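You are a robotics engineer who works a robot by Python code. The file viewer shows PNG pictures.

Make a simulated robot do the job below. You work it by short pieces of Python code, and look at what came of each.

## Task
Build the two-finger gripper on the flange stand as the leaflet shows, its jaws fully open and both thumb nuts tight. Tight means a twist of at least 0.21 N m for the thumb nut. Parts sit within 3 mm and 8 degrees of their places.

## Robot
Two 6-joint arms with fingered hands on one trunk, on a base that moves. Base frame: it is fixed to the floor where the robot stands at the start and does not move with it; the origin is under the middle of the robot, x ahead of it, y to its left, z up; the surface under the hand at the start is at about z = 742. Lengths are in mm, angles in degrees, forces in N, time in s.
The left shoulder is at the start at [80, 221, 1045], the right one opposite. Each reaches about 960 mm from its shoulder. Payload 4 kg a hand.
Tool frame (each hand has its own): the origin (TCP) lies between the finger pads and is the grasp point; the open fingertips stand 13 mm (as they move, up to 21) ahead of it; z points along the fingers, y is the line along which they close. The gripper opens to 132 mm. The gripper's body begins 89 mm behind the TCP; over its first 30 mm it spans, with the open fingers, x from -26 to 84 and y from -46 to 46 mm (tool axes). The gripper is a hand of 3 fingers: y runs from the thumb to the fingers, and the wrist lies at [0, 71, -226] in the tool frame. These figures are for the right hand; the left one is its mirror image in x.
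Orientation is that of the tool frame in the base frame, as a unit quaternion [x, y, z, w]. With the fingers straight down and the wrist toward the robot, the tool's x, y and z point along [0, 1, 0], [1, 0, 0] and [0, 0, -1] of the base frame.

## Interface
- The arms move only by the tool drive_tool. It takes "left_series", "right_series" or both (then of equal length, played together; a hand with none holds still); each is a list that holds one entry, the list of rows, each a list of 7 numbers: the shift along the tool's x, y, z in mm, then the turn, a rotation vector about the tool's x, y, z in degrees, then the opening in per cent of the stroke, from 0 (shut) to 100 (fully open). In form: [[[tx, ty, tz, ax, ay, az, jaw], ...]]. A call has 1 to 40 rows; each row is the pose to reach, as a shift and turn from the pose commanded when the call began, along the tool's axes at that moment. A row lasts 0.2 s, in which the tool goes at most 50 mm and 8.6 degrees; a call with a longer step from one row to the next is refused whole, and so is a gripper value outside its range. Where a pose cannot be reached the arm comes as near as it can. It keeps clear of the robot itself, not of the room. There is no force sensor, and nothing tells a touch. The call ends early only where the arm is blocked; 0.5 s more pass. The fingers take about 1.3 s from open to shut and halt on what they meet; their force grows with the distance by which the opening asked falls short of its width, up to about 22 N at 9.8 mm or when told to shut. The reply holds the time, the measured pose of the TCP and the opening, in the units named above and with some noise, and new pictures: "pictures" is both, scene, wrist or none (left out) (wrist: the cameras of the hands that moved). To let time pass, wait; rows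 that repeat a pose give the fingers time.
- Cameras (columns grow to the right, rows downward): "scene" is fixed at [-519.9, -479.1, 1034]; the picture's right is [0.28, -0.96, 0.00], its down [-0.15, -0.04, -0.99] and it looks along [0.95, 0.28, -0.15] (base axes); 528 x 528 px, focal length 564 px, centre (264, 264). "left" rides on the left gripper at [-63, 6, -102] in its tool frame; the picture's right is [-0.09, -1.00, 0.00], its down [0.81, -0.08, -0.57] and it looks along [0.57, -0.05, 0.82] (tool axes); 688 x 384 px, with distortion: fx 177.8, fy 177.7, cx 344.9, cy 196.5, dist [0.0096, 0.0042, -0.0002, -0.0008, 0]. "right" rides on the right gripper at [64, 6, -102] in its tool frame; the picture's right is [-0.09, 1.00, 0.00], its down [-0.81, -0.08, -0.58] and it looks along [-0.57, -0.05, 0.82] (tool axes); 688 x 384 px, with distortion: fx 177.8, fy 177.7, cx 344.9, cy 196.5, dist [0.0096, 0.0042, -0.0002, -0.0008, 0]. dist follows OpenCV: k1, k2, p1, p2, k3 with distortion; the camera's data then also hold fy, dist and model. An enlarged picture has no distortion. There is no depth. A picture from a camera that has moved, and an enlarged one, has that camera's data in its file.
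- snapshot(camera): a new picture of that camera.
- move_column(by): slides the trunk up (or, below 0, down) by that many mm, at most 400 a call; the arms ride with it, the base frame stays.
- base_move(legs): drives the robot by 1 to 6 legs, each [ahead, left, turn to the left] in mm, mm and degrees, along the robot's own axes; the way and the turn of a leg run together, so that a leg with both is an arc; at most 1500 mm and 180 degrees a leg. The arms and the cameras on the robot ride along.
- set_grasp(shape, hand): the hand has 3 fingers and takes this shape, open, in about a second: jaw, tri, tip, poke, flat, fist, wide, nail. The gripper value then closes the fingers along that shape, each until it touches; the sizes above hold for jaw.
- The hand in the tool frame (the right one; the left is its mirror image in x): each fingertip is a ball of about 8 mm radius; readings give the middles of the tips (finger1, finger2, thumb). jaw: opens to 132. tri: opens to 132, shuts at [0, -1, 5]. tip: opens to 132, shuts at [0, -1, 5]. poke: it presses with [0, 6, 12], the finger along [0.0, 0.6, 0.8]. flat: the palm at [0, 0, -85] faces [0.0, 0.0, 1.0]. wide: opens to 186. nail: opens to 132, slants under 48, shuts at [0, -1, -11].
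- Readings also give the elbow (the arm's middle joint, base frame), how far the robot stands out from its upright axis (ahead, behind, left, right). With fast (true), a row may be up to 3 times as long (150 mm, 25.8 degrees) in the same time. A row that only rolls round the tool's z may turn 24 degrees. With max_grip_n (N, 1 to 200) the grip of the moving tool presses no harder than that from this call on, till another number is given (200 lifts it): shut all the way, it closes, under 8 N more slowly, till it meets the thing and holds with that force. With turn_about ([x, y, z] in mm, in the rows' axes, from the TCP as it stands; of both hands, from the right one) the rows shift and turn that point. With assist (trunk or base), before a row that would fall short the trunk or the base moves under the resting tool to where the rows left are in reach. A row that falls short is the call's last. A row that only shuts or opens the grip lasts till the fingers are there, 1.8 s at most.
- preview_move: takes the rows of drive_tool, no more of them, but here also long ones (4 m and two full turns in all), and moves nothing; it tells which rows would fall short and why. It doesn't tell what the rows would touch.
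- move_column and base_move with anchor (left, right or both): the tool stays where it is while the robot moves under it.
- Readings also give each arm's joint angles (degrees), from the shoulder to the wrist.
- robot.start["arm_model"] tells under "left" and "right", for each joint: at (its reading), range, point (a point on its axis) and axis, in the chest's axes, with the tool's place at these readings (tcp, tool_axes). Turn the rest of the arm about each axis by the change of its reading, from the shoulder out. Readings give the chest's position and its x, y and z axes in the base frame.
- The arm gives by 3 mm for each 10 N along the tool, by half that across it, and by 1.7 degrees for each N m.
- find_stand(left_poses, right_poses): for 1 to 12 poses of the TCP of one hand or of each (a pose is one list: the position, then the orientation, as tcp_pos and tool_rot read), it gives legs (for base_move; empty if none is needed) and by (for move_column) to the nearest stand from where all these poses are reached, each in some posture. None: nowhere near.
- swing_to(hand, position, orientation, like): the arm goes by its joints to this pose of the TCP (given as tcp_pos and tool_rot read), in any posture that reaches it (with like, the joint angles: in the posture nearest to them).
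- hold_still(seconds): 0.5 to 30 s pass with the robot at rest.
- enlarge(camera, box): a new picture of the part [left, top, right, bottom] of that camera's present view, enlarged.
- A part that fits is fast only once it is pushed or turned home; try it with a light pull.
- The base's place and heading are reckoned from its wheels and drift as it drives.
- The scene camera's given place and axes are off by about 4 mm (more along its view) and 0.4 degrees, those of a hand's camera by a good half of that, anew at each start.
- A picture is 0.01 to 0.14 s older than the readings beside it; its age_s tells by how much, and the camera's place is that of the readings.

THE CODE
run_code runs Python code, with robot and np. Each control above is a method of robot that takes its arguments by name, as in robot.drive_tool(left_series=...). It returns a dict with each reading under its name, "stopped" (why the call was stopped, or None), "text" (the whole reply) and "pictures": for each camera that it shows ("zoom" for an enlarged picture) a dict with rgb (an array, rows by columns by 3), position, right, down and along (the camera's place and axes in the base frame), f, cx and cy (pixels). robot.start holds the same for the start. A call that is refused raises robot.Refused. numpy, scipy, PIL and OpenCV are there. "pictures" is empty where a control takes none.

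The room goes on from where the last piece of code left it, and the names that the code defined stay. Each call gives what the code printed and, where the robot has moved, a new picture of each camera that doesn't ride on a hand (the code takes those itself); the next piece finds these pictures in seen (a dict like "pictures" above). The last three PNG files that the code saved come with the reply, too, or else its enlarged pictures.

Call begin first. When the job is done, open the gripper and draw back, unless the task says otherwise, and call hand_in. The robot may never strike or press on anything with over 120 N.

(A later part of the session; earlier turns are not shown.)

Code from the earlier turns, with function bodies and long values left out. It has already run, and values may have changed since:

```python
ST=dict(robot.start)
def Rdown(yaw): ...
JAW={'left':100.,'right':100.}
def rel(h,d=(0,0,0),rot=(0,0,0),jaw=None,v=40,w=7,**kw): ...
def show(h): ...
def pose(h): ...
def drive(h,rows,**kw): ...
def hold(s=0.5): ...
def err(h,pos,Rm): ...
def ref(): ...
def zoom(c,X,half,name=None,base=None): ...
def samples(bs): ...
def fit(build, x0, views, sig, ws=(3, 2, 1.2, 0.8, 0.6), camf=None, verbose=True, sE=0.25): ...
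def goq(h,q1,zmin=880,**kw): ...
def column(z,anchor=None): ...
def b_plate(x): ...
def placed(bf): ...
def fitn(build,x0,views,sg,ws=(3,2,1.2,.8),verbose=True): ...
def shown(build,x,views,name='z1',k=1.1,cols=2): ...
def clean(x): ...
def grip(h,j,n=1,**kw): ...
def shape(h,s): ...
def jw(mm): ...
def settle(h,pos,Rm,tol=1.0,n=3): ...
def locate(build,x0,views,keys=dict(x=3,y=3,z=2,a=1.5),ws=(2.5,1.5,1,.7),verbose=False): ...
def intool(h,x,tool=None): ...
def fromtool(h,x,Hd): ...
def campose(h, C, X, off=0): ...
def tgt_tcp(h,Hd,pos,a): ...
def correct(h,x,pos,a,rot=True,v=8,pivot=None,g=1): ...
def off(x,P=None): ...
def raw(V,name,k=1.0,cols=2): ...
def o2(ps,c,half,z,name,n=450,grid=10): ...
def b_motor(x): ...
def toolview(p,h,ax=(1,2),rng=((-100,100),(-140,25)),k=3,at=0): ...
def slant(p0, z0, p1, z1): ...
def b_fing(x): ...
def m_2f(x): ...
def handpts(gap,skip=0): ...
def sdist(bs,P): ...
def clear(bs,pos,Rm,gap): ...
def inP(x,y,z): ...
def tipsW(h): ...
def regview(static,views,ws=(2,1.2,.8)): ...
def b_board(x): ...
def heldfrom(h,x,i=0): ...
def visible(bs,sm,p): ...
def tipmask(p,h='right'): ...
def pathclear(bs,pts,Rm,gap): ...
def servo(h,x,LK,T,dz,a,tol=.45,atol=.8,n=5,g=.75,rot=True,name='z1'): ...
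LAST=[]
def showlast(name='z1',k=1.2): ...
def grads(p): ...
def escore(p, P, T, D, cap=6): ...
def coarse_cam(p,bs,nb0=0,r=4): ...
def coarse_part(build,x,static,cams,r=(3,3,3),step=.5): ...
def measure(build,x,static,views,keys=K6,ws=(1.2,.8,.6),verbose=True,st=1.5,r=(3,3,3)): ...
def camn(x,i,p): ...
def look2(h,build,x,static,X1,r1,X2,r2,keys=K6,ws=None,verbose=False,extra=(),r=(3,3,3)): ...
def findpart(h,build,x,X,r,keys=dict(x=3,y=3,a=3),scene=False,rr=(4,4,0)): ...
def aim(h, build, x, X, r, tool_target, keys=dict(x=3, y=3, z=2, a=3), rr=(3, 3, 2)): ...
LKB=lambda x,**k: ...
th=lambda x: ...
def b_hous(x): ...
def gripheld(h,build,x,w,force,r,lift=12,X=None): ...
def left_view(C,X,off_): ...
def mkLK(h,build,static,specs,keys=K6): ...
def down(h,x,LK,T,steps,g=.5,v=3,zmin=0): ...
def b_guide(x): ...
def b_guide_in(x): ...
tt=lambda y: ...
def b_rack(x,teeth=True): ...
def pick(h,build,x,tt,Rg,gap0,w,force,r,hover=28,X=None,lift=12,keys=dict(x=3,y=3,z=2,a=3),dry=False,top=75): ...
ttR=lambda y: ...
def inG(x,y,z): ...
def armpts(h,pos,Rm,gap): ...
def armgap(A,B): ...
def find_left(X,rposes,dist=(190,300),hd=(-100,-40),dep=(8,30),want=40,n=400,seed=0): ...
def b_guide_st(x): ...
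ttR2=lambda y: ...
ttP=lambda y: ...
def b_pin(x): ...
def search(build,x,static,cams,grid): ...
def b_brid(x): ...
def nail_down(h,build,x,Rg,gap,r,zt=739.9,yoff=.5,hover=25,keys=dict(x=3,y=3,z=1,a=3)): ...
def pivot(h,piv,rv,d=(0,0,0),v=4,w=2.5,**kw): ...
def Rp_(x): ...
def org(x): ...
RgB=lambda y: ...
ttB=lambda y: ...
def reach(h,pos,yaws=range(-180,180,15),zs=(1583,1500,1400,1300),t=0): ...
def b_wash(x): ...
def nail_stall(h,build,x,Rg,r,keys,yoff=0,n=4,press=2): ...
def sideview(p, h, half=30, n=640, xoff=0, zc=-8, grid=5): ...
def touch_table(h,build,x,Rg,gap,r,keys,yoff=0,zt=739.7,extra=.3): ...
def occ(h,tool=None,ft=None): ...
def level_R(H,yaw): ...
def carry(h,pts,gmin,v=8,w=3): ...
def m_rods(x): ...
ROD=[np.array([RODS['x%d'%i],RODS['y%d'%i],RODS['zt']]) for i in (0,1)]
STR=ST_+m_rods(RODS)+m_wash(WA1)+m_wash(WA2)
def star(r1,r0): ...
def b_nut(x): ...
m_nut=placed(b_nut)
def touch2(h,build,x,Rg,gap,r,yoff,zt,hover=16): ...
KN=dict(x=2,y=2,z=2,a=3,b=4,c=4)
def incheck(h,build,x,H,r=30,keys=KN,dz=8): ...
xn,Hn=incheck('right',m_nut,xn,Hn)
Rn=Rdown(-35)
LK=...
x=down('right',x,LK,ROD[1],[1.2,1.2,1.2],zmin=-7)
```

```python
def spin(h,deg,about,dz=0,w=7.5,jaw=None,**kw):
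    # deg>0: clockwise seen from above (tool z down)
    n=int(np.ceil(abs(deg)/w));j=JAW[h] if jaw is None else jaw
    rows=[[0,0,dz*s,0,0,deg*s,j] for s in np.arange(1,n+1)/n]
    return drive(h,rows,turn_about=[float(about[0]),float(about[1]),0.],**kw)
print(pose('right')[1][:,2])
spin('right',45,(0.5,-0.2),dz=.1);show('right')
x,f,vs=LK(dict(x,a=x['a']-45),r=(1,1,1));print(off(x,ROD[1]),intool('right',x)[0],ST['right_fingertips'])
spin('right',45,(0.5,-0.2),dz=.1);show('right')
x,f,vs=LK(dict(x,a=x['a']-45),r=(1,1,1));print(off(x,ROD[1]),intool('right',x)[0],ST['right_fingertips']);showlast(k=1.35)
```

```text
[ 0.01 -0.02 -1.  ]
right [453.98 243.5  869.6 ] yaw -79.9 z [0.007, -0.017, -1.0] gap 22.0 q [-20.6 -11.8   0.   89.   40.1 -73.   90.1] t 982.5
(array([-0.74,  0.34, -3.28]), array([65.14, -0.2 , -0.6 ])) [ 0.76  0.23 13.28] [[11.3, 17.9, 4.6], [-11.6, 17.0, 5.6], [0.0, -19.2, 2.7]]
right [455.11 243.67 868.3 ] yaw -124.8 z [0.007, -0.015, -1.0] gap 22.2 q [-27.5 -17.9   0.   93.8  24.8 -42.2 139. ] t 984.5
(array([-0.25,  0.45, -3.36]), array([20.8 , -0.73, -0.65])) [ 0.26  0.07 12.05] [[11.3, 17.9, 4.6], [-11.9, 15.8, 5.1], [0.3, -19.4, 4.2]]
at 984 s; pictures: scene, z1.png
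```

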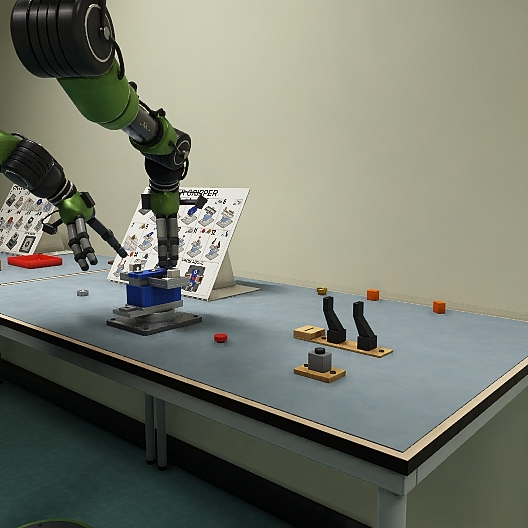

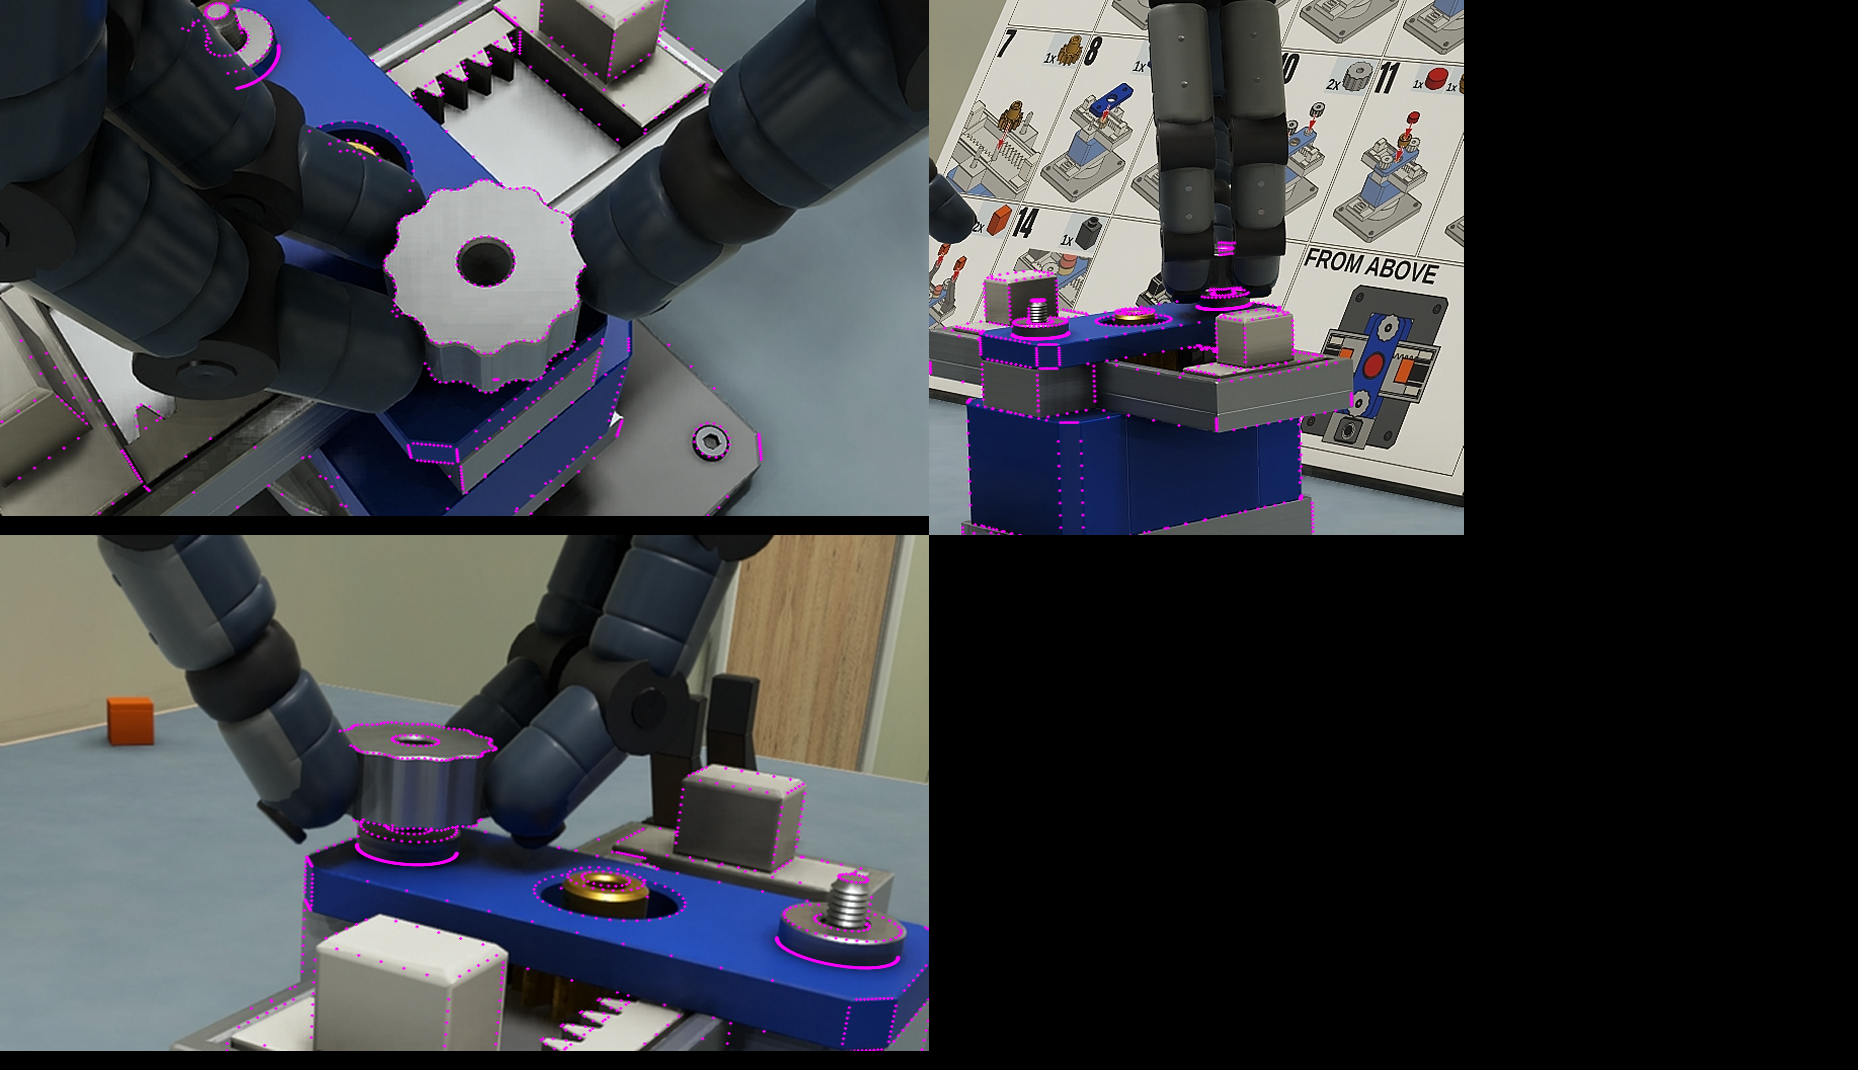

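```python
def nutlook(x,k,show_=False):
    # nut pose from all three cameras, with a search over the lobe angle
    o=ROD[k];sg=1 if k else -1
    vs=[tipmask(zoom(c,o+[-sg*d,0,3],r)) for c,d,r in (('right',3,36),('scene',10,35),('left',10,35))]
    best=None;p=vs[0]
    d=coarse_cam(p,m_nut(x)+STR,0,4) if False else None
    ax=np.arange(-2.5,2.6,.5);D=np.array([[a,b,0] for a in ax for b in ax])
    for da in range(-14,16,2):
        y=dict(x,a=x['a']+da);bs=m_nut(y);sm=samples(bs);v=visible(bs,sm,p)&(sm[5]>=2)
        sc=escore(p,sm[0][v],sm[1][v],D).max()/max(1,v.sum())**0
        if best is None or sc>best[0]: best=(sc,y)
    y,f=measure(m_nut,best[1],STR,vs,KN,(1.5,1,.7,.6),False,r=(1,1,1));LAST[:]=[f,y,vs];return y
HN0=np.array([0.2,0.8,12.3])
def centre_on(h,x,yaw,g=.8,H=HN0):
    p,Rc=pose(h);e,rr=err(h,p,Rdown(yaw));Hn_=intool(h,x)[0];d=Rc@(Hn_-H)
    return d,rr
def stroke(x,k,deg=95,force=6,h='right',y1=-125):
    grip(h,jw(37),1);p,Rc=pose(h);yaw=np.degrees(np.arctan2(Rc[1,1],Rc[0,1]))
    spin(h,-((y1+deg)-yaw),HN0,w=12)
    x=nutlook(x,k);d,rr=centre_on(h,x,y1+deg);a0=x['a']
    if np.linalg.norm(d)>1.0 or np.abs(rr[:2]).max()>1: rel(h,d*.8,[rr[0]*.7,rr[1]*.7,0],v=3)
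    grip(h,0,1,max_grip_n=force);g=ST[h+'_finger_gap']
    spin(h,deg,HN0,dz=deg/360+.3,w=8)
    x=nutlook(dict(x,a=x['a']-deg),k)
    print('corr',d,'gap',g,'turned',round(a0-x['a'],1),*off(x,ROD[k]),'t',ST['time'] if 'time' in ST else '')
    return x
for i in range(3): x=stroke(x,1)
showlast(k=1.35)
```

```text
corr [1.72 0.06 1.74] gap 20.8 turned 92.6 [-0.29  0.14 -3.57] [-71.89  -0.77   0.53] t 992.9
corr [ 0.35 -0.08  0.41] gap 19.4 turned 92.5 [-0.42  0.03 -3.85] [-164.45    0.52    0.74] t 1000.7
corr [-0.47 -0.16  0.44] gap 17.8 turned 91.6 [-0.4  -0.03 -4.03] [-256.25    0.73   -0.54] t 1008.5
at 1008 s; pictures: scene, z1.png
```

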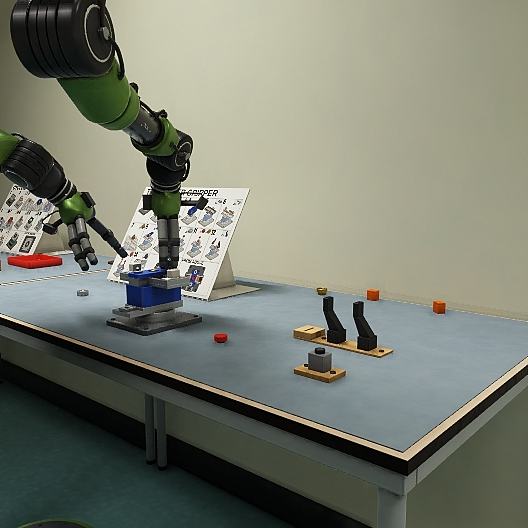

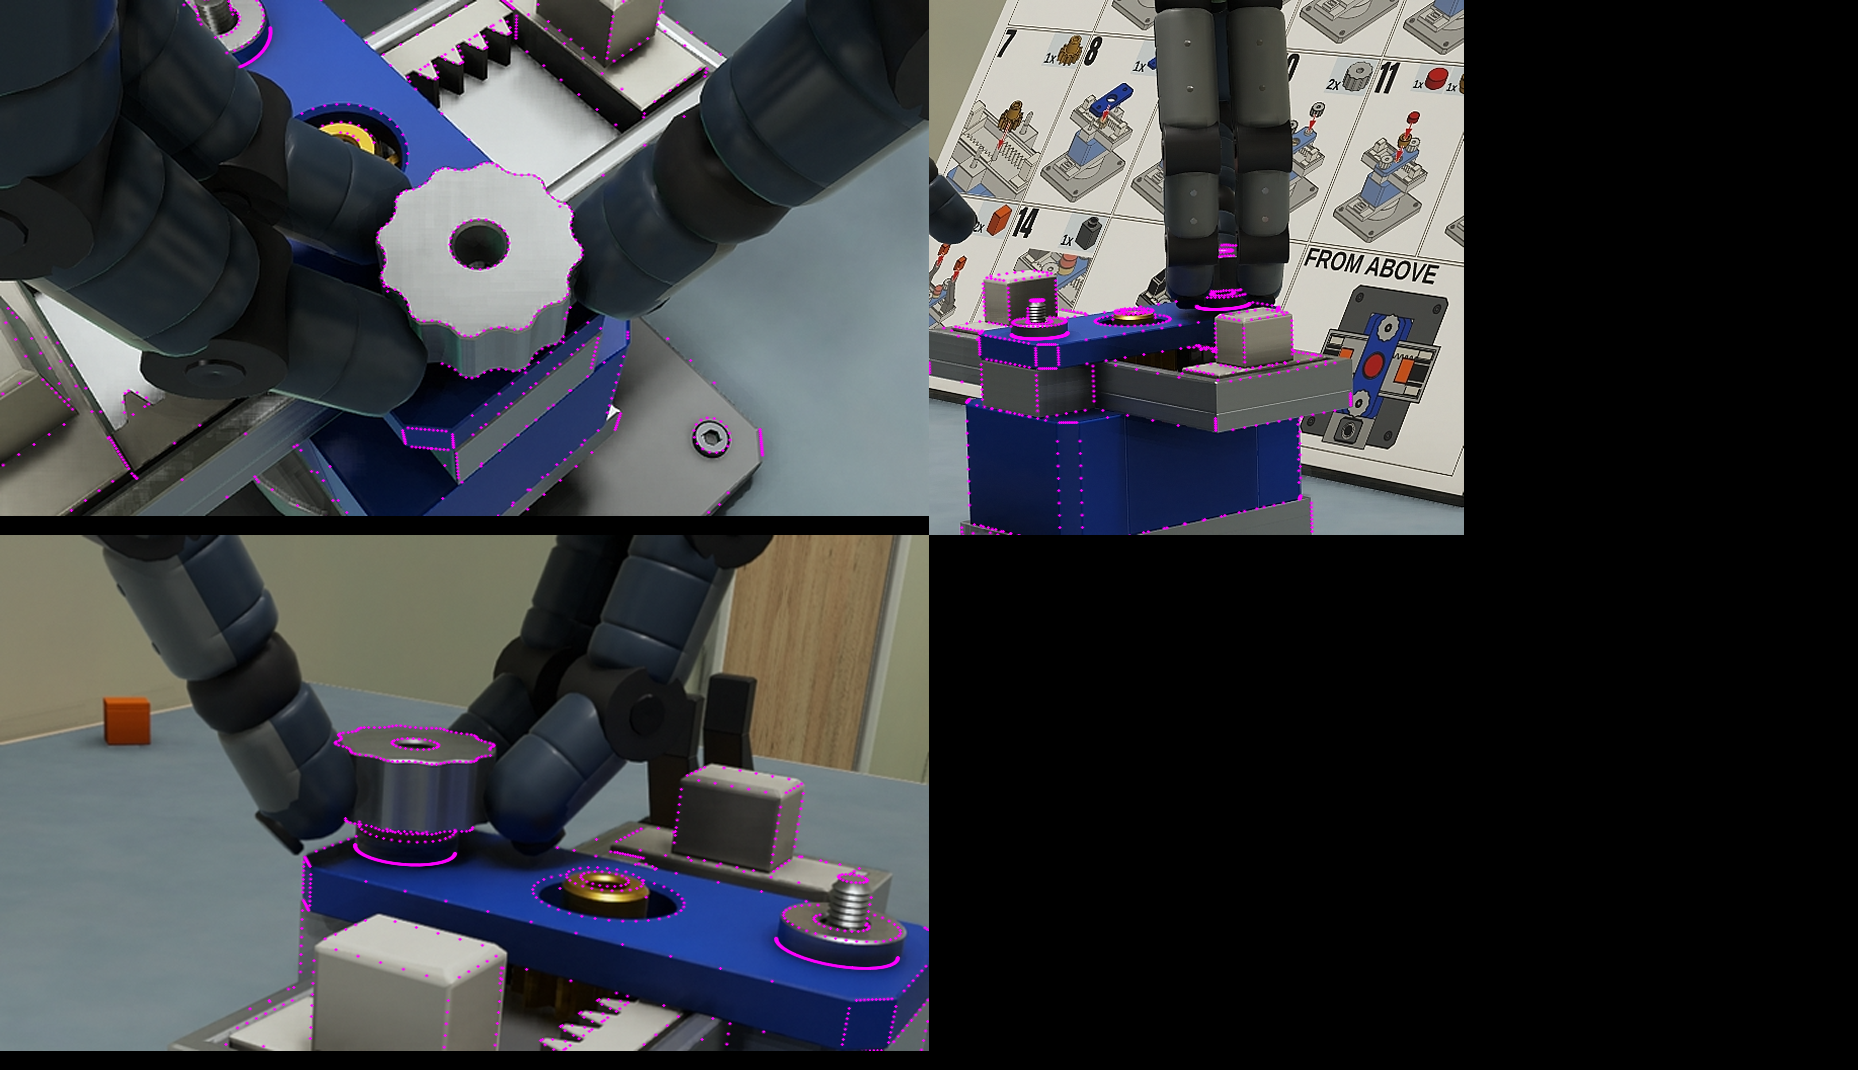

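```python
HN0=np.array([0.2,0.8,13.])
def stroke(x,k,deg=95,force=6,h='right',y1=-125):
    grip(h,jw(37),1);p,Rc=pose(h);yaw=np.degrees(np.arctan2(Rc[1,1],Rc[0,1]))
    spin(h,-((y1+deg)-yaw),HN0,w=12)
    x=nutlook(x,k);a0=x['a']
    c=camn(x,0,LAST[2][0]);sh=c['position']-LAST[2][0]['position']
    p,Rc=pose(h);e,rr=err(h,p,Rdown(y1+deg));Hn_=Rc.T@(org(x)-(p+sh));d=Rc@(Hn_-HN0)
    if np.linalg.norm(d)>.9 or np.abs(rr[:2]).max()>1: rel(h,d*.8,[rr[0]*.7,rr[1]*.7,0],v=3)
    grip(h,0,1,max_grip_n=force);g=ST[h+'_finger_gap']
    spin(h,deg,HN0,dz=deg/360,w=8)
    x=nutlook(dict(x,a=x['a']-deg),k)
    print('inhand',Hn_,'gap',g,ST[h+'_finger_gap'],'turned',round(a0-x['a'],1),*off(x,ROD[k]))
    return x,a0-x['a']
for i in range(9):
    x,tn=stroke(x,1)
    if abs(tn-92)>6 or off(x,ROD[1])[0][2]<-6.45: break
showlast(k=1.35)
```

```text
inhand [-0.53 -0.67 10.72] gap 22.7 22.1 turned 88.5 [-0.4  -0.05 -4.3 ] [-344.85   -0.66   -0.65]
inhand [-0.05  0.74 13.  ] gap 21.7 21.1 turned 91.4 [-0.46 -0.06 -4.56] [-436.6    -0.65    0.53]
inhand [-1.98  0.91 11.82] gap 20.8 19.6 turned 90.3 [-0.44 -0.22 -4.74] [-526.96    0.75    0.29]
inhand [ 0.9   0.82 11.62] gap 21.7 21.7 turned 89.5 [-0.33 -0.25 -4.76] [-616.76    0.45   -0.9 ]
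inhand [ 1.86  2.51 14.26] gap 20.1 19.0 turned 91.0 [-0.42 -0.01 -5.34] [-707.87   -0.52   -0.62]
inhand [ 1.18  0.87 12.14] gap 21.1 20.0 turned 91.0 [-0.41 -0.03 -5.65] [-798.98   -0.4     0.81]
inhand [-0.78 -0.19 12.08] gap 18.9 20.6 turned 90.8 [-0.44 -0.1  -5.67] [-889.75    0.66    0.51]
inhand [-0.87 -0.72 14.22] gap 21.5 20.9 turned 83.7 [-0.3  -0.18 -5.72] [-973.5     0.58   -0.96]
at 1076 s; pictures: scene, z1.png
```

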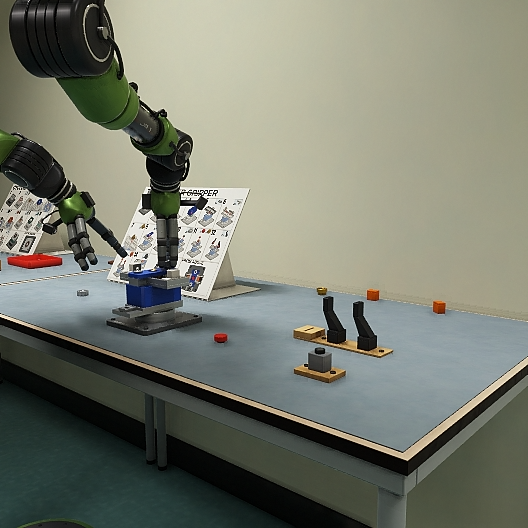

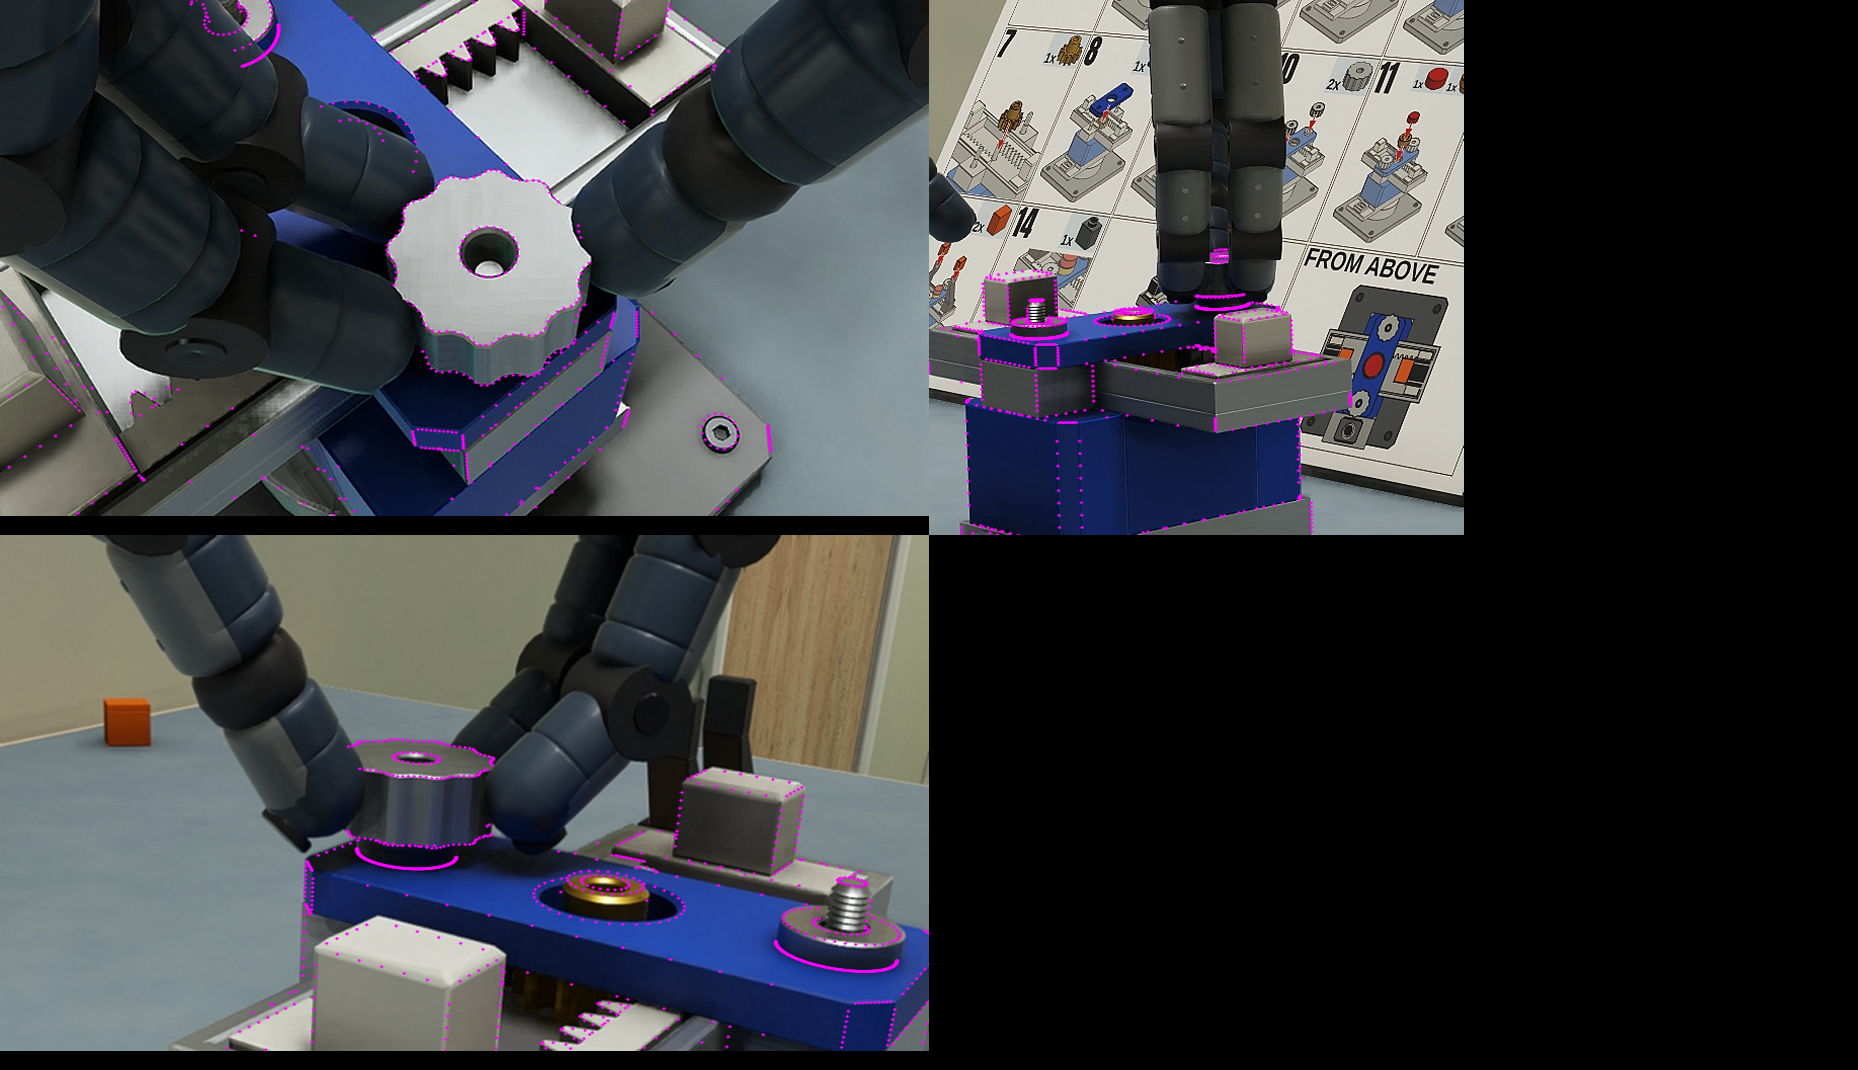

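```python
def nutang(x,k,rng=14):
    o=ROD[k];sg=1 if k else -1
    p=tipmask(zoom('right',o+[-sg*3,0,3],36));best=None
    ax=np.arange(-3,3.1,.5);D=np.array([[a,b,0] for a in ax for b in ax])
    for da in range(-rng,rng+2,2):
        y=dict(x,a=x['a']+da);bs=m_nut(y);sm=samples(bs);v=visible(bs,sm,p)&(sm[5]>=2)
        s_=escore(p,sm[0][v],sm[1][v],D)
        if best is None or s_.max()>best[0]: best=(s_.max(),y,D[s_.argmax()])
    y=clean(best[1]);y.update(_0x=-best[2][0],_0y=-best[2][1],_0z=0,_0a=0,_0b=0,_0c=0)
    f=lambda y:m_nut(y)+STR
    y=fit(f,y,[p],dict(a=3,x=.3,y=.3,_0x=2,_0y=2,_0z=2,_0a=.6,_0b=.6,_0c=.6),ws=(1.5,1,.7,.5),camf=camn,verbose=False);LAST[:]=[f,y,[p]]
    return dict(clean(x),a=y['a']),y
def yawof(h):
    Rc=pose(h)[1];return np.degrees(np.arctan2(Rc[1,1],Rc[0,1]))
def regrip(x,k,y0,force,h='right'):
    grip(h,jw(37),1);dy=y0-yawof(h)
    if abs(dy)>3: spin(h,-dy,HN0,w=12)
    for i in range(2):
        x=nutlook(x,k);c=camn(x,0,LAST[2][0]);sh=c['position']-LAST[2][0]['position']
        p,Rc=pose(h);e,rr=err(h,p,Rdown(y0));Hn_=Rc.T@(org(x)-(p+sh));d=Rc@(Hn_-HN0)
        if np.linalg.norm(d)>1.0 or np.abs(rr[:2]).max()>1: rel(h,d*.75,[rr[0]*.7,rr[1]*.7,0],v=3)
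        else: break
    grip(h,0,1,max_grip_n=force);print('regrip',Hn_,'gap',ST[h+'_finger_gap'],ST[h+'_fingertips'],*off(x,ROD[k]))
    return x
def turns(x,k,n,deg=16,h='right',stop=.35):
    x,_=nutang(x,k,4)
    for i in range(n):
        a0=x['a'];spin(h,deg,HN0,dz=deg/360,w=6)
        x,y=nutang(dict(x,a=a0-deg/2),k,int(deg/2+4)//2*2);print('  yaw',round(yawof(h),1),'nut',round(x['a'],1),'d',round(a0-x['a'],1),'gap',ST[h+'_finger_gap'],ST[h+'_fingertips'])
        if i>0 and a0-x['a']<stop*deg: return x,True
    return x,False
for j in range(4):
    x=regrip(x,1,-30,6);x,stuck=turns(x,1,6)
    if stuck: break
showlast(k=1.35)
```

```text
regrip [ 2.32  0.54 13.21] gap 20.6 [[12.2, 18.0, 5.3], [-11.8, 18.2, 5.2], [0.0, -19.1, 3.7]] [-0.71 -0.46 -6.21] [-973.74    0.04   -0.14]
  yaw -46.0 nut -987.3 d 13.5 gap 21.2 [[12.1, 16.6, 5.0], [-11.8, 18.2, 5.2], [0.0, -19.1, 3.7]]
  yaw -62.0 nut -1003.5 d 16.2 gap 21.3 [[11.9, 18.7, 5.2], [-11.8, 18.2, 5.2], [0.0, -19.1, 3.7]]
  yaw -77.9 nut -1019.4 d 15.9 gap 21.5 [[11.9, 18.7, 5.2], [-11.8, 18.2, 5.2], [0.4, -18.9, 3.5]]
  yaw -93.8 nut -1034.9 d 15.5 gap 21.5 [[11.9, 18.7, 5.2], [-11.8, 18.2, 5.2], [0.4, -18.9, 3.5]]
  yaw -110.1 nut -1050.8 d 15.9 gap 21.5 [[11.9, 18.7, 5.2], [-11.8, 18.2, 5.2], [0.4, -18.9, 3.5]]
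  yaw -125.9 nut -1066.3 d 15.4 gap 19.8 [[11.8, 17.2, 4.9], [-11.8, 18.2, 5.2], [-0.9, -18.4, 4.0]]
regrip [-1.24  1.23 10.65] gap 20.0 [[11.9, 17.6, 5.6], [-11.0, 18.0, 5.1], [-0.1, -19.2, 3.6]] [-0.68 -0.36 -6.43] [-1066.44    -0.17    -0.08]
  yaw -46.0 nut -1080.3 d 13.6 gap 20.1 [[11.3, 18.6, 5.9], [-11.0, 18.0, 5.1], [-0.1, -19.2, 3.6]]
  yaw -62.0 nut -1095.2 d 14.9 gap 20.1 [[11.3, 18.6, 5.9], [-11.0, 18.0, 5.1], [-0.1, -19.2, 3.6]]
  yaw -78.0 nut -1111.0 d 15.8 gap 19.8 [[11.3, 18.6, 5.9], [-10.7, 17.0, 4.5], [-0.1, -19.2, 3.6]]
  yaw -94.0 nut -1126.6 d 15.6 gap 19.6 [[11.3, 18.6, 5.9], [-10.7, 17.0, 4.5], [-0.1, -19.2, 3.6]]
  yaw -110.4 nut -1142.8 d 16.2 gap 19.7 [[11.3, 18.6, 5.9], [-12.4, 18.3, 4.1], [-0.1, -19.2, 3.6]]
  yaw -126.0 nut -1158.3 d 15.5 gap 19.7 [[11.3, 18.6, 5.9], [-12.4, 18.3, 4.1], [-0.1, -19.2, 3.6]]
regrip [ 0.56  0.7  12.74] gap 19.0 [[11.8, 19.3, 5.9], [-11.8, 19.2, 5.6], [0.3, -17.2, 4.2]] [-0.72 -0.44 -6.73] [-1158.3     -0.03     0.15]
  yaw -45.9 nut -1171.4 d 13.1 gap 18.9 [[11.8, 19.3, 5.9], [-11.8, 19.2, 5.6], [0.3, -17.2, 4.2]]
  yaw -62.1 nut -1187.6 d 16.1 gap 19.0 [[11.8, 19.3, 5.9], [-11.8, 19.2, 5.6], [0.3, -17.2, 4.2]]
  yaw -78.1 nut -1202.7 d 15.1 gap 18.9 [[11.8, 19.3, 5.9], [-11.8, 19.2, 5.6], [-0.6, -18.7, 3.6]]
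  yaw -94.0 nut -1218.3 d 15.6 gap 19.0 [[11.8, 19.3, 5.9], [-11.8, 19.0, 5.0], [-0.6, -18.7, 3.6]]
  yaw -110.1 nut -1232.6 d 14.3 gap 19.9 [[12.6, 18.5, 5.4], [-11.8, 19.0, 5.0], [-0.6, -18.7, 3.6]]
  yaw -126.1 nut -1246.8 d 14.1 gap 20.0 [[12.6, 18.5, 5.4], [-11.8, 19.0, 5.0], [-0.6, -18.7, 3.6]]
regrip [ 0.03  1.18 13.6 ] gap 19.7 [[12.2, 19.0, 5.2], [-11.7, 18.7, 5.2], [0.3, -17.4, 4.3]] [-0.77 -0.42 -6.94] [-1246.91     0.05     0.05]
  yaw -46.1 nut -1258.1 d 11.1 gap 18.7 [[12.2, 19.0, 5.2], [-12.0, 19.2, 6.5], [0.3, -17.4, 4.3]]
  yaw -62.2 nut -1272.6 d 14.5 gap 18.4 [[12.2, 19.0, 5.2], [-12.0, 19.2, 6.5], [0.3, -17.4, 4.3]]
  yaw -77.8 nut -1286.9 d 14.3 gap 18.4 [[12.2, 19.0, 5.2], [-12.0, 19.2, 6.5], [0.3, -17.4, 4.3]]
  yaw -93.8 nut -1298.8 d 11.9 gap 18.5 [[12.2, 19.0, 5.2], [-12.0, 19.2, 6.5], [0.3, -17.4, 4.3]]
  yaw -110.0 nut -1311.5 d 12.7 gap 18.4 [[12.2, 19.0, 5.2], [-11.6, 17.4, 4.8], [0.3, -17.4, 4.3]]
  yaw -126.1 nut -1315.5 d 3.9 gap 18.3 [[12.2, 19.8, 4.4], [-12.4, 14.9, 3.8], [-0.4, -18.1, 3.6]]
at 1127 s; pictures: scene, z1.png
```

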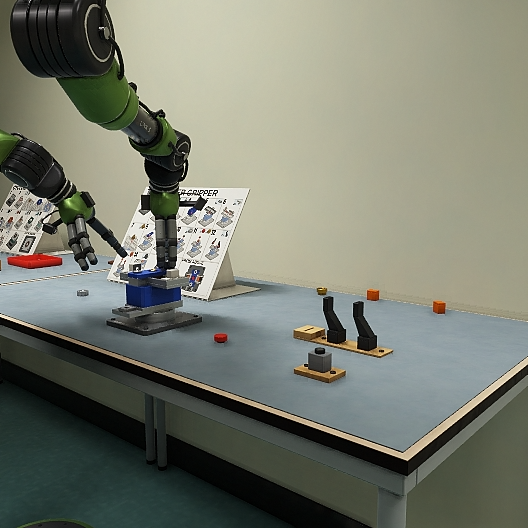

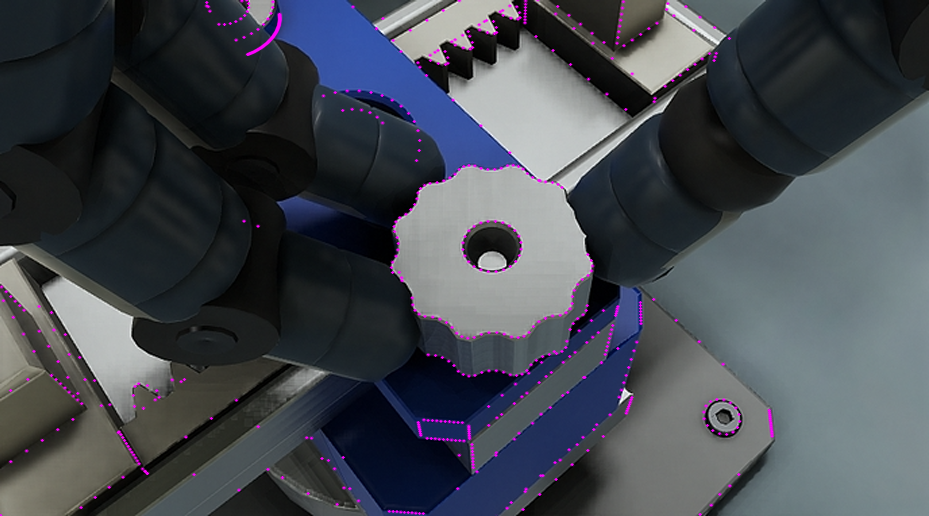

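```python
def camyaw(y,p):
    c=camn(y,0,p);r=c['right'];return np.degrees(np.arctan2(r[1],r[0]))
def turns2(x,k,n,deg=8,h='right',stop=.2,cnt=2):
    x,y=nutang(x,k,4);c0_=camyaw(y,LAST[2][0]);y0_=yawof(h);bad=0
    for i in range(n):
        a0=x['a'];spin(h,deg,HN0,dz=0,w=4)
        x,y=nutang(dict(x,a=a0-deg/2),k,int(deg/2+4)//2*2)
        print('  lag read',round(yawof(h)-y0_+deg*(i+1),2),'cam',round((camyaw(y,LAST[2][0])-c0_+deg*(i+1)+180)%360-180,2),'nut',round(x['a'],1),'d',round(a0-x['a'],1),'gap',ST[h+'_finger_gap'],ST[h+'_fingertips'])
        bad=bad+1 if (i>0 and a0-x['a']<stop*deg) else 0
        if bad>=cnt: return x,True
    return x,False
x=regrip(x,1,-45,12);x,stuck=turns2(x,1,8);showlast(k=1.35)
```

```text
regrip [ 0.15  1.33 13.58] gap 20.0 [[12.0, 18.6, 5.2], [-12.0, 17.4, 5.2], [-0.9, -18.1, 3.4]] [-0.58 -0.59 -7.11] [-1315.29    -0.06    -0.06]
  lag read 0.46 cam 0.46 nut -1318.8 d 3.4 gap 19.4 [[12.3, 18.6, 5.9], [-12.5, 17.7, 5.0], [-0.9, -18.1, 3.4]]
  lag read 0.29 cam 0.35 nut -1324.2 d 5.4 gap 19.0 [[12.0, 17.9, 5.1], [-11.8, 16.2, 4.8], [-0.9, -18.1, 3.4]]
  lag read 0.38 cam 0.47 nut -1330.3 d 6.1 gap 18.9 [[12.0, 17.9, 5.1], [-11.8, 16.2, 4.8], [-0.9, -18.1, 3.4]]
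  lag read 0.69 cam 0.66 nut -1337.6 d 7.2 gap 19.0 [[12.0, 17.9, 5.1], [-11.8, 16.2, 4.8], [-0.9, -18.1, 3.4]]
  lag read 0.72 cam 0.63 nut -1348.0 d 10.5 gap 19.0 [[12.0, 17.9, 5.1], [-11.8, 16.2, 4.8], [-0.9, -18.1, 3.4]]
  lag read 0.31 cam 0.34 nut -1353.9 d 5.9 gap 19.0 [[12.0, 17.9, 5.1], [-11.8, 16.2, 4.8], [-0.9, -18.1, 3.4]]
  lag read 0.69 cam 0.7 nut -1361.1 d 7.2 gap 18.9 [[12.0, 17.9, 5.1], [-11.8, 16.2, 4.8], [-0.9, -18.1, 3.4]]
  lag read 0.47 cam 0.41 nut -1368.6 d 7.5 gap 19.0 [[12.0, 17.9, 5.1], [-11.8, 16.2, 4.8], [-0.9, -18.1, 3.4]]
at 1140 s; pictures: scene, z1.png
```

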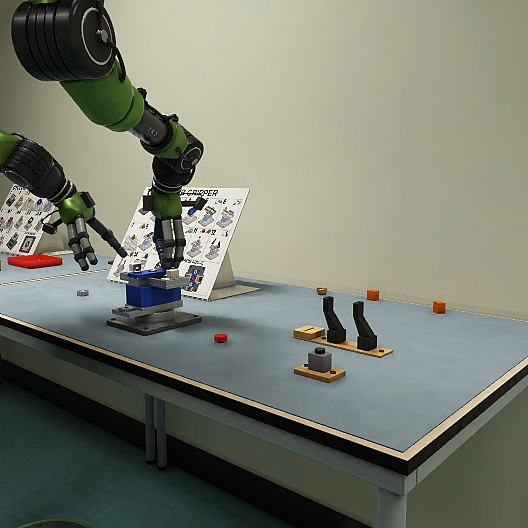

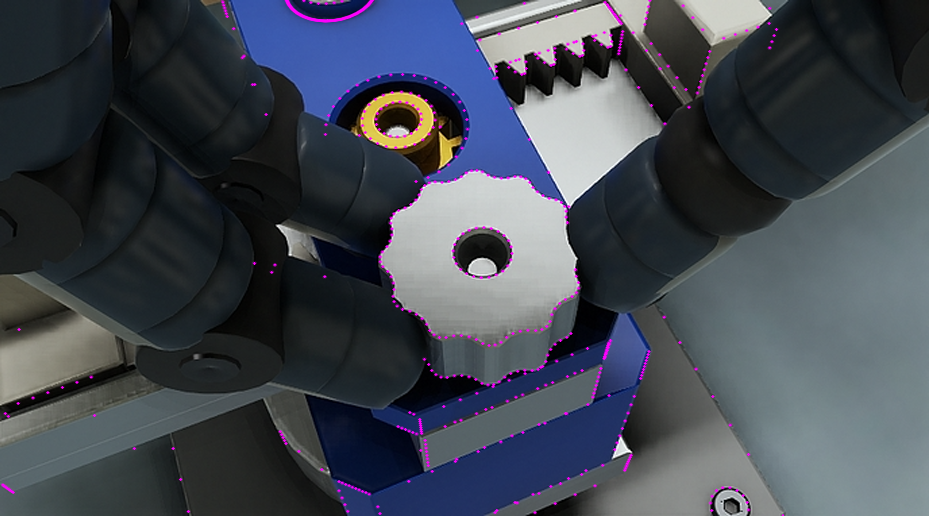

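```python
for j in range(3):
    x=regrip(x,1,-45,12);x,stuck=turns2(x,1,8)
    if stuck: break
showlast(k=1.35)
```

```text
regrip [ 1.25  0.63 11.95] gap 20.2 [[12.4, 17.8, 5.7], [-11.7, 18.6, 4.9], [-0.6, -18.2, 4.3]] [-0.5  -0.7  -7.18] [-1367.91     0.02    -0.24]
  lag read 0.01 cam 0.15 nut -1368.7 d 0.8 gap 20.5 [[11.8, 17.1, 6.1], [-12.0, 16.9, 4.1], [-0.6, -18.2, 4.3]]
  lag read 0.07 cam 0.06 nut -1369.0 d 0.3 gap 20.0 [[12.5, 16.5, 6.0], [-11.9, 18.7, 4.7], [-0.6, -18.2, 4.3]]
  lag read 0.39 cam 0.47 nut -1369.7 d 0.7 gap 19.9 [[12.5, 16.5, 6.0], [-11.9, 18.7, 4.7], [-0.6, -18.2, 4.3]]
at 1149 s; pictures: scene, z1.png
```

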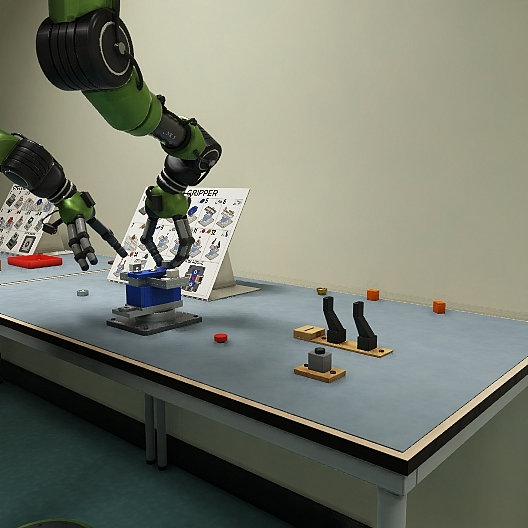

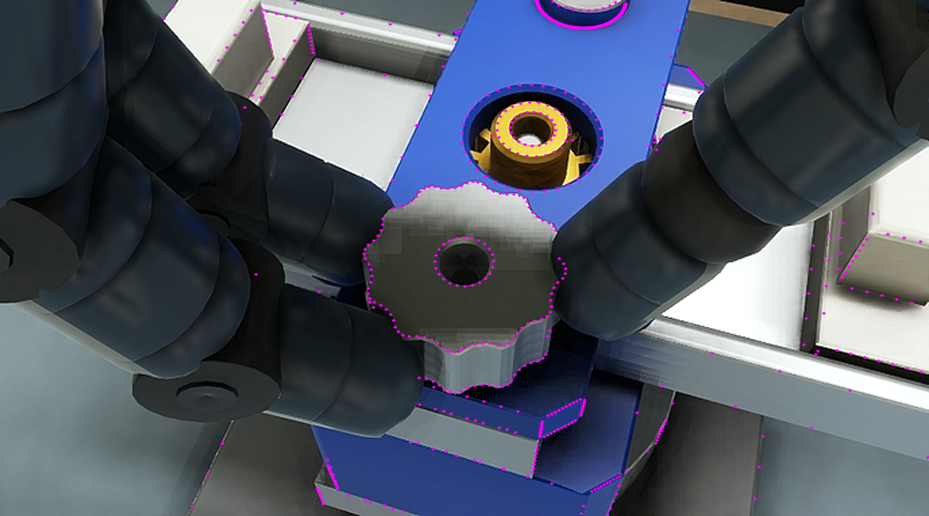

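```python
x=regrip(x,1,-40,200);grip('right',0,2);x,stuck=turns2(x,1,10,cnt=4);showlast(k=1.35)
```

```text
regrip [-0.97  1.54 14.21] gap 21.1 [[12.1, 18.2, 5.1], [-12.2, 16.4, 4.4], [0.1, -17.2, 3.2]] [-0.59 -0.71 -7.18] [-1369.12     0.02    -0.21]
  lag read 0.54 cam 0.41 nut -1370.8 d 1.6 gap 21.1 [[12.1, 18.2, 5.1], [-12.5, 15.1, 4.4], [0.1, -17.2, 3.2]]
  lag read 0.67 cam 0.6 nut -1378.1 d 7.3 gap 20.7 [[12.1, 18.2, 5.1], [-12.5, 15.1, 4.4], [0.1, -17.2, 3.2]]
  lag read 0.64 cam 0.82 nut -1385.4 d 7.3 gap 20.6 [[12.1, 18.2, 5.1], [-12.5, 15.1, 4.4], [0.1, -17.2, 3.2]]
  lag read 0.73 cam 0.93 nut -1392.8 d 7.4 gap 20.9 [[12.3, 18.5, 4.0], [-12.5, 15.1, 4.4], [0.1, -17.2, 3.2]]
  lag read 1.02 cam 0.91 nut -1400.3 d 7.5 gap 21.0 [[12.3, 18.5, 4.0], [-12.5, 15.1, 4.4], [0.1, -17.2, 3.2]]
  lag read 0.92 cam 0.92 nut -1407.4 d 7.1 gap 21.1 [[12.3, 18.5, 4.0], [-12.4, 15.3, 3.0], [0.1, -17.2, 3.2]]
  lag read 0.8 cam 0.69 nut -1415.2 d 7.8 gap 21.1 [[12.3, 18.5, 4.0], [-12.4, 15.3, 3.0], [0.1, -17.2, 3.2]]
  lag read 1.15 cam 0.9 nut -1422.2 d 6.9 gap 21.5 [[12.3, 18.5, 4.0], [-12.4, 15.3, 3.0], [0.1, -17.2, 3.2]]
  lag read 0.95 cam 0.65 nut -1429.8 d 7.6 gap 21.5 [[12.3, 18.5, 4.0], [-12.4, 15.3, 3.0], [0.1, -17.2, 3.2]]
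  lag read 0.9 cam 0.82 nut -1436.8 d 7.0 gap 21.5 [[12.3, 18.5, 4.0], [-12.4, 15.3, 3.0], [0.1, -17.2, 3.2]]
at 1165 s; pictures: scene, z1.png
```

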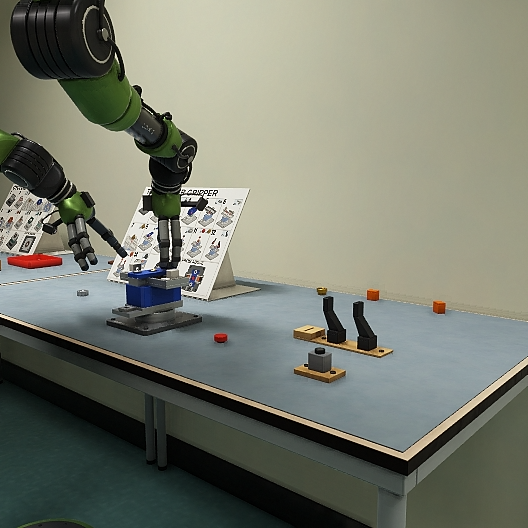

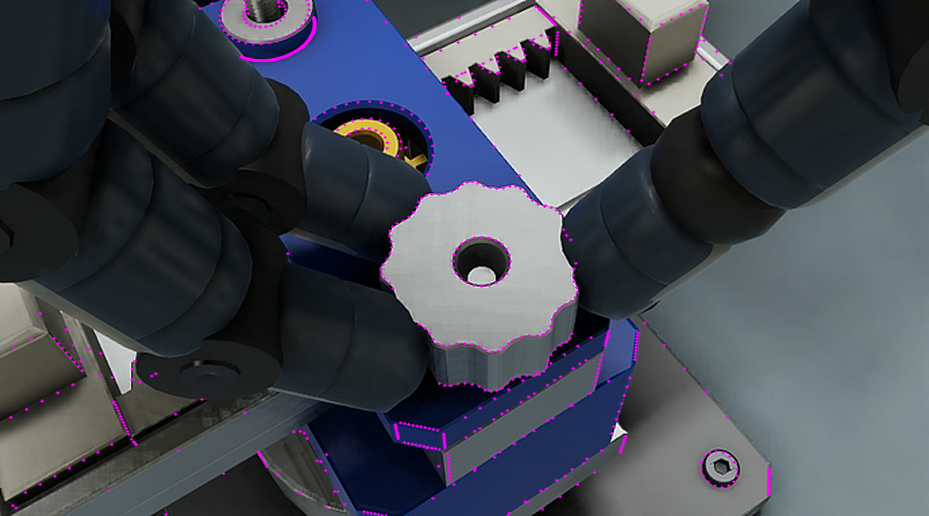

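```python
def springback(x,k):
    out=[]
    for i in range(2):
        x,y=nutang(x,k,2);out.append((camyaw(y,LAST[2][0]),yawof('right'),x['a']))
    grip('right',jw(37),3);hold(.5)
    for i in range(2):
        x,y=nutang(x,k,4);out.append((camyaw(y,LAST[2][0]),yawof('right'),x['a']))
    out=np.array(out);print(out);print('spring',out[:2].mean(0)-out[2:].mean(0));return x
x=springback(x,1)
x=nutlook(x,1);print(off(x,ROD[1]));showlast(k=1.35)
```

```text
[[ -124.34  -119.13 -1436.66]
 [ -124.34  -119.13 -1436.64]
 [ -125.29  -119.8  -1436.27]
 [ -125.3   -119.8  -1436.25]]
spring [ 0.95  0.67 -0.39]
(array([-0.4 , -0.26, -6.84]), array([-1436.11,    -0.51,    -0.68]))
at 1167 s; pictures: scene, z1.png
```

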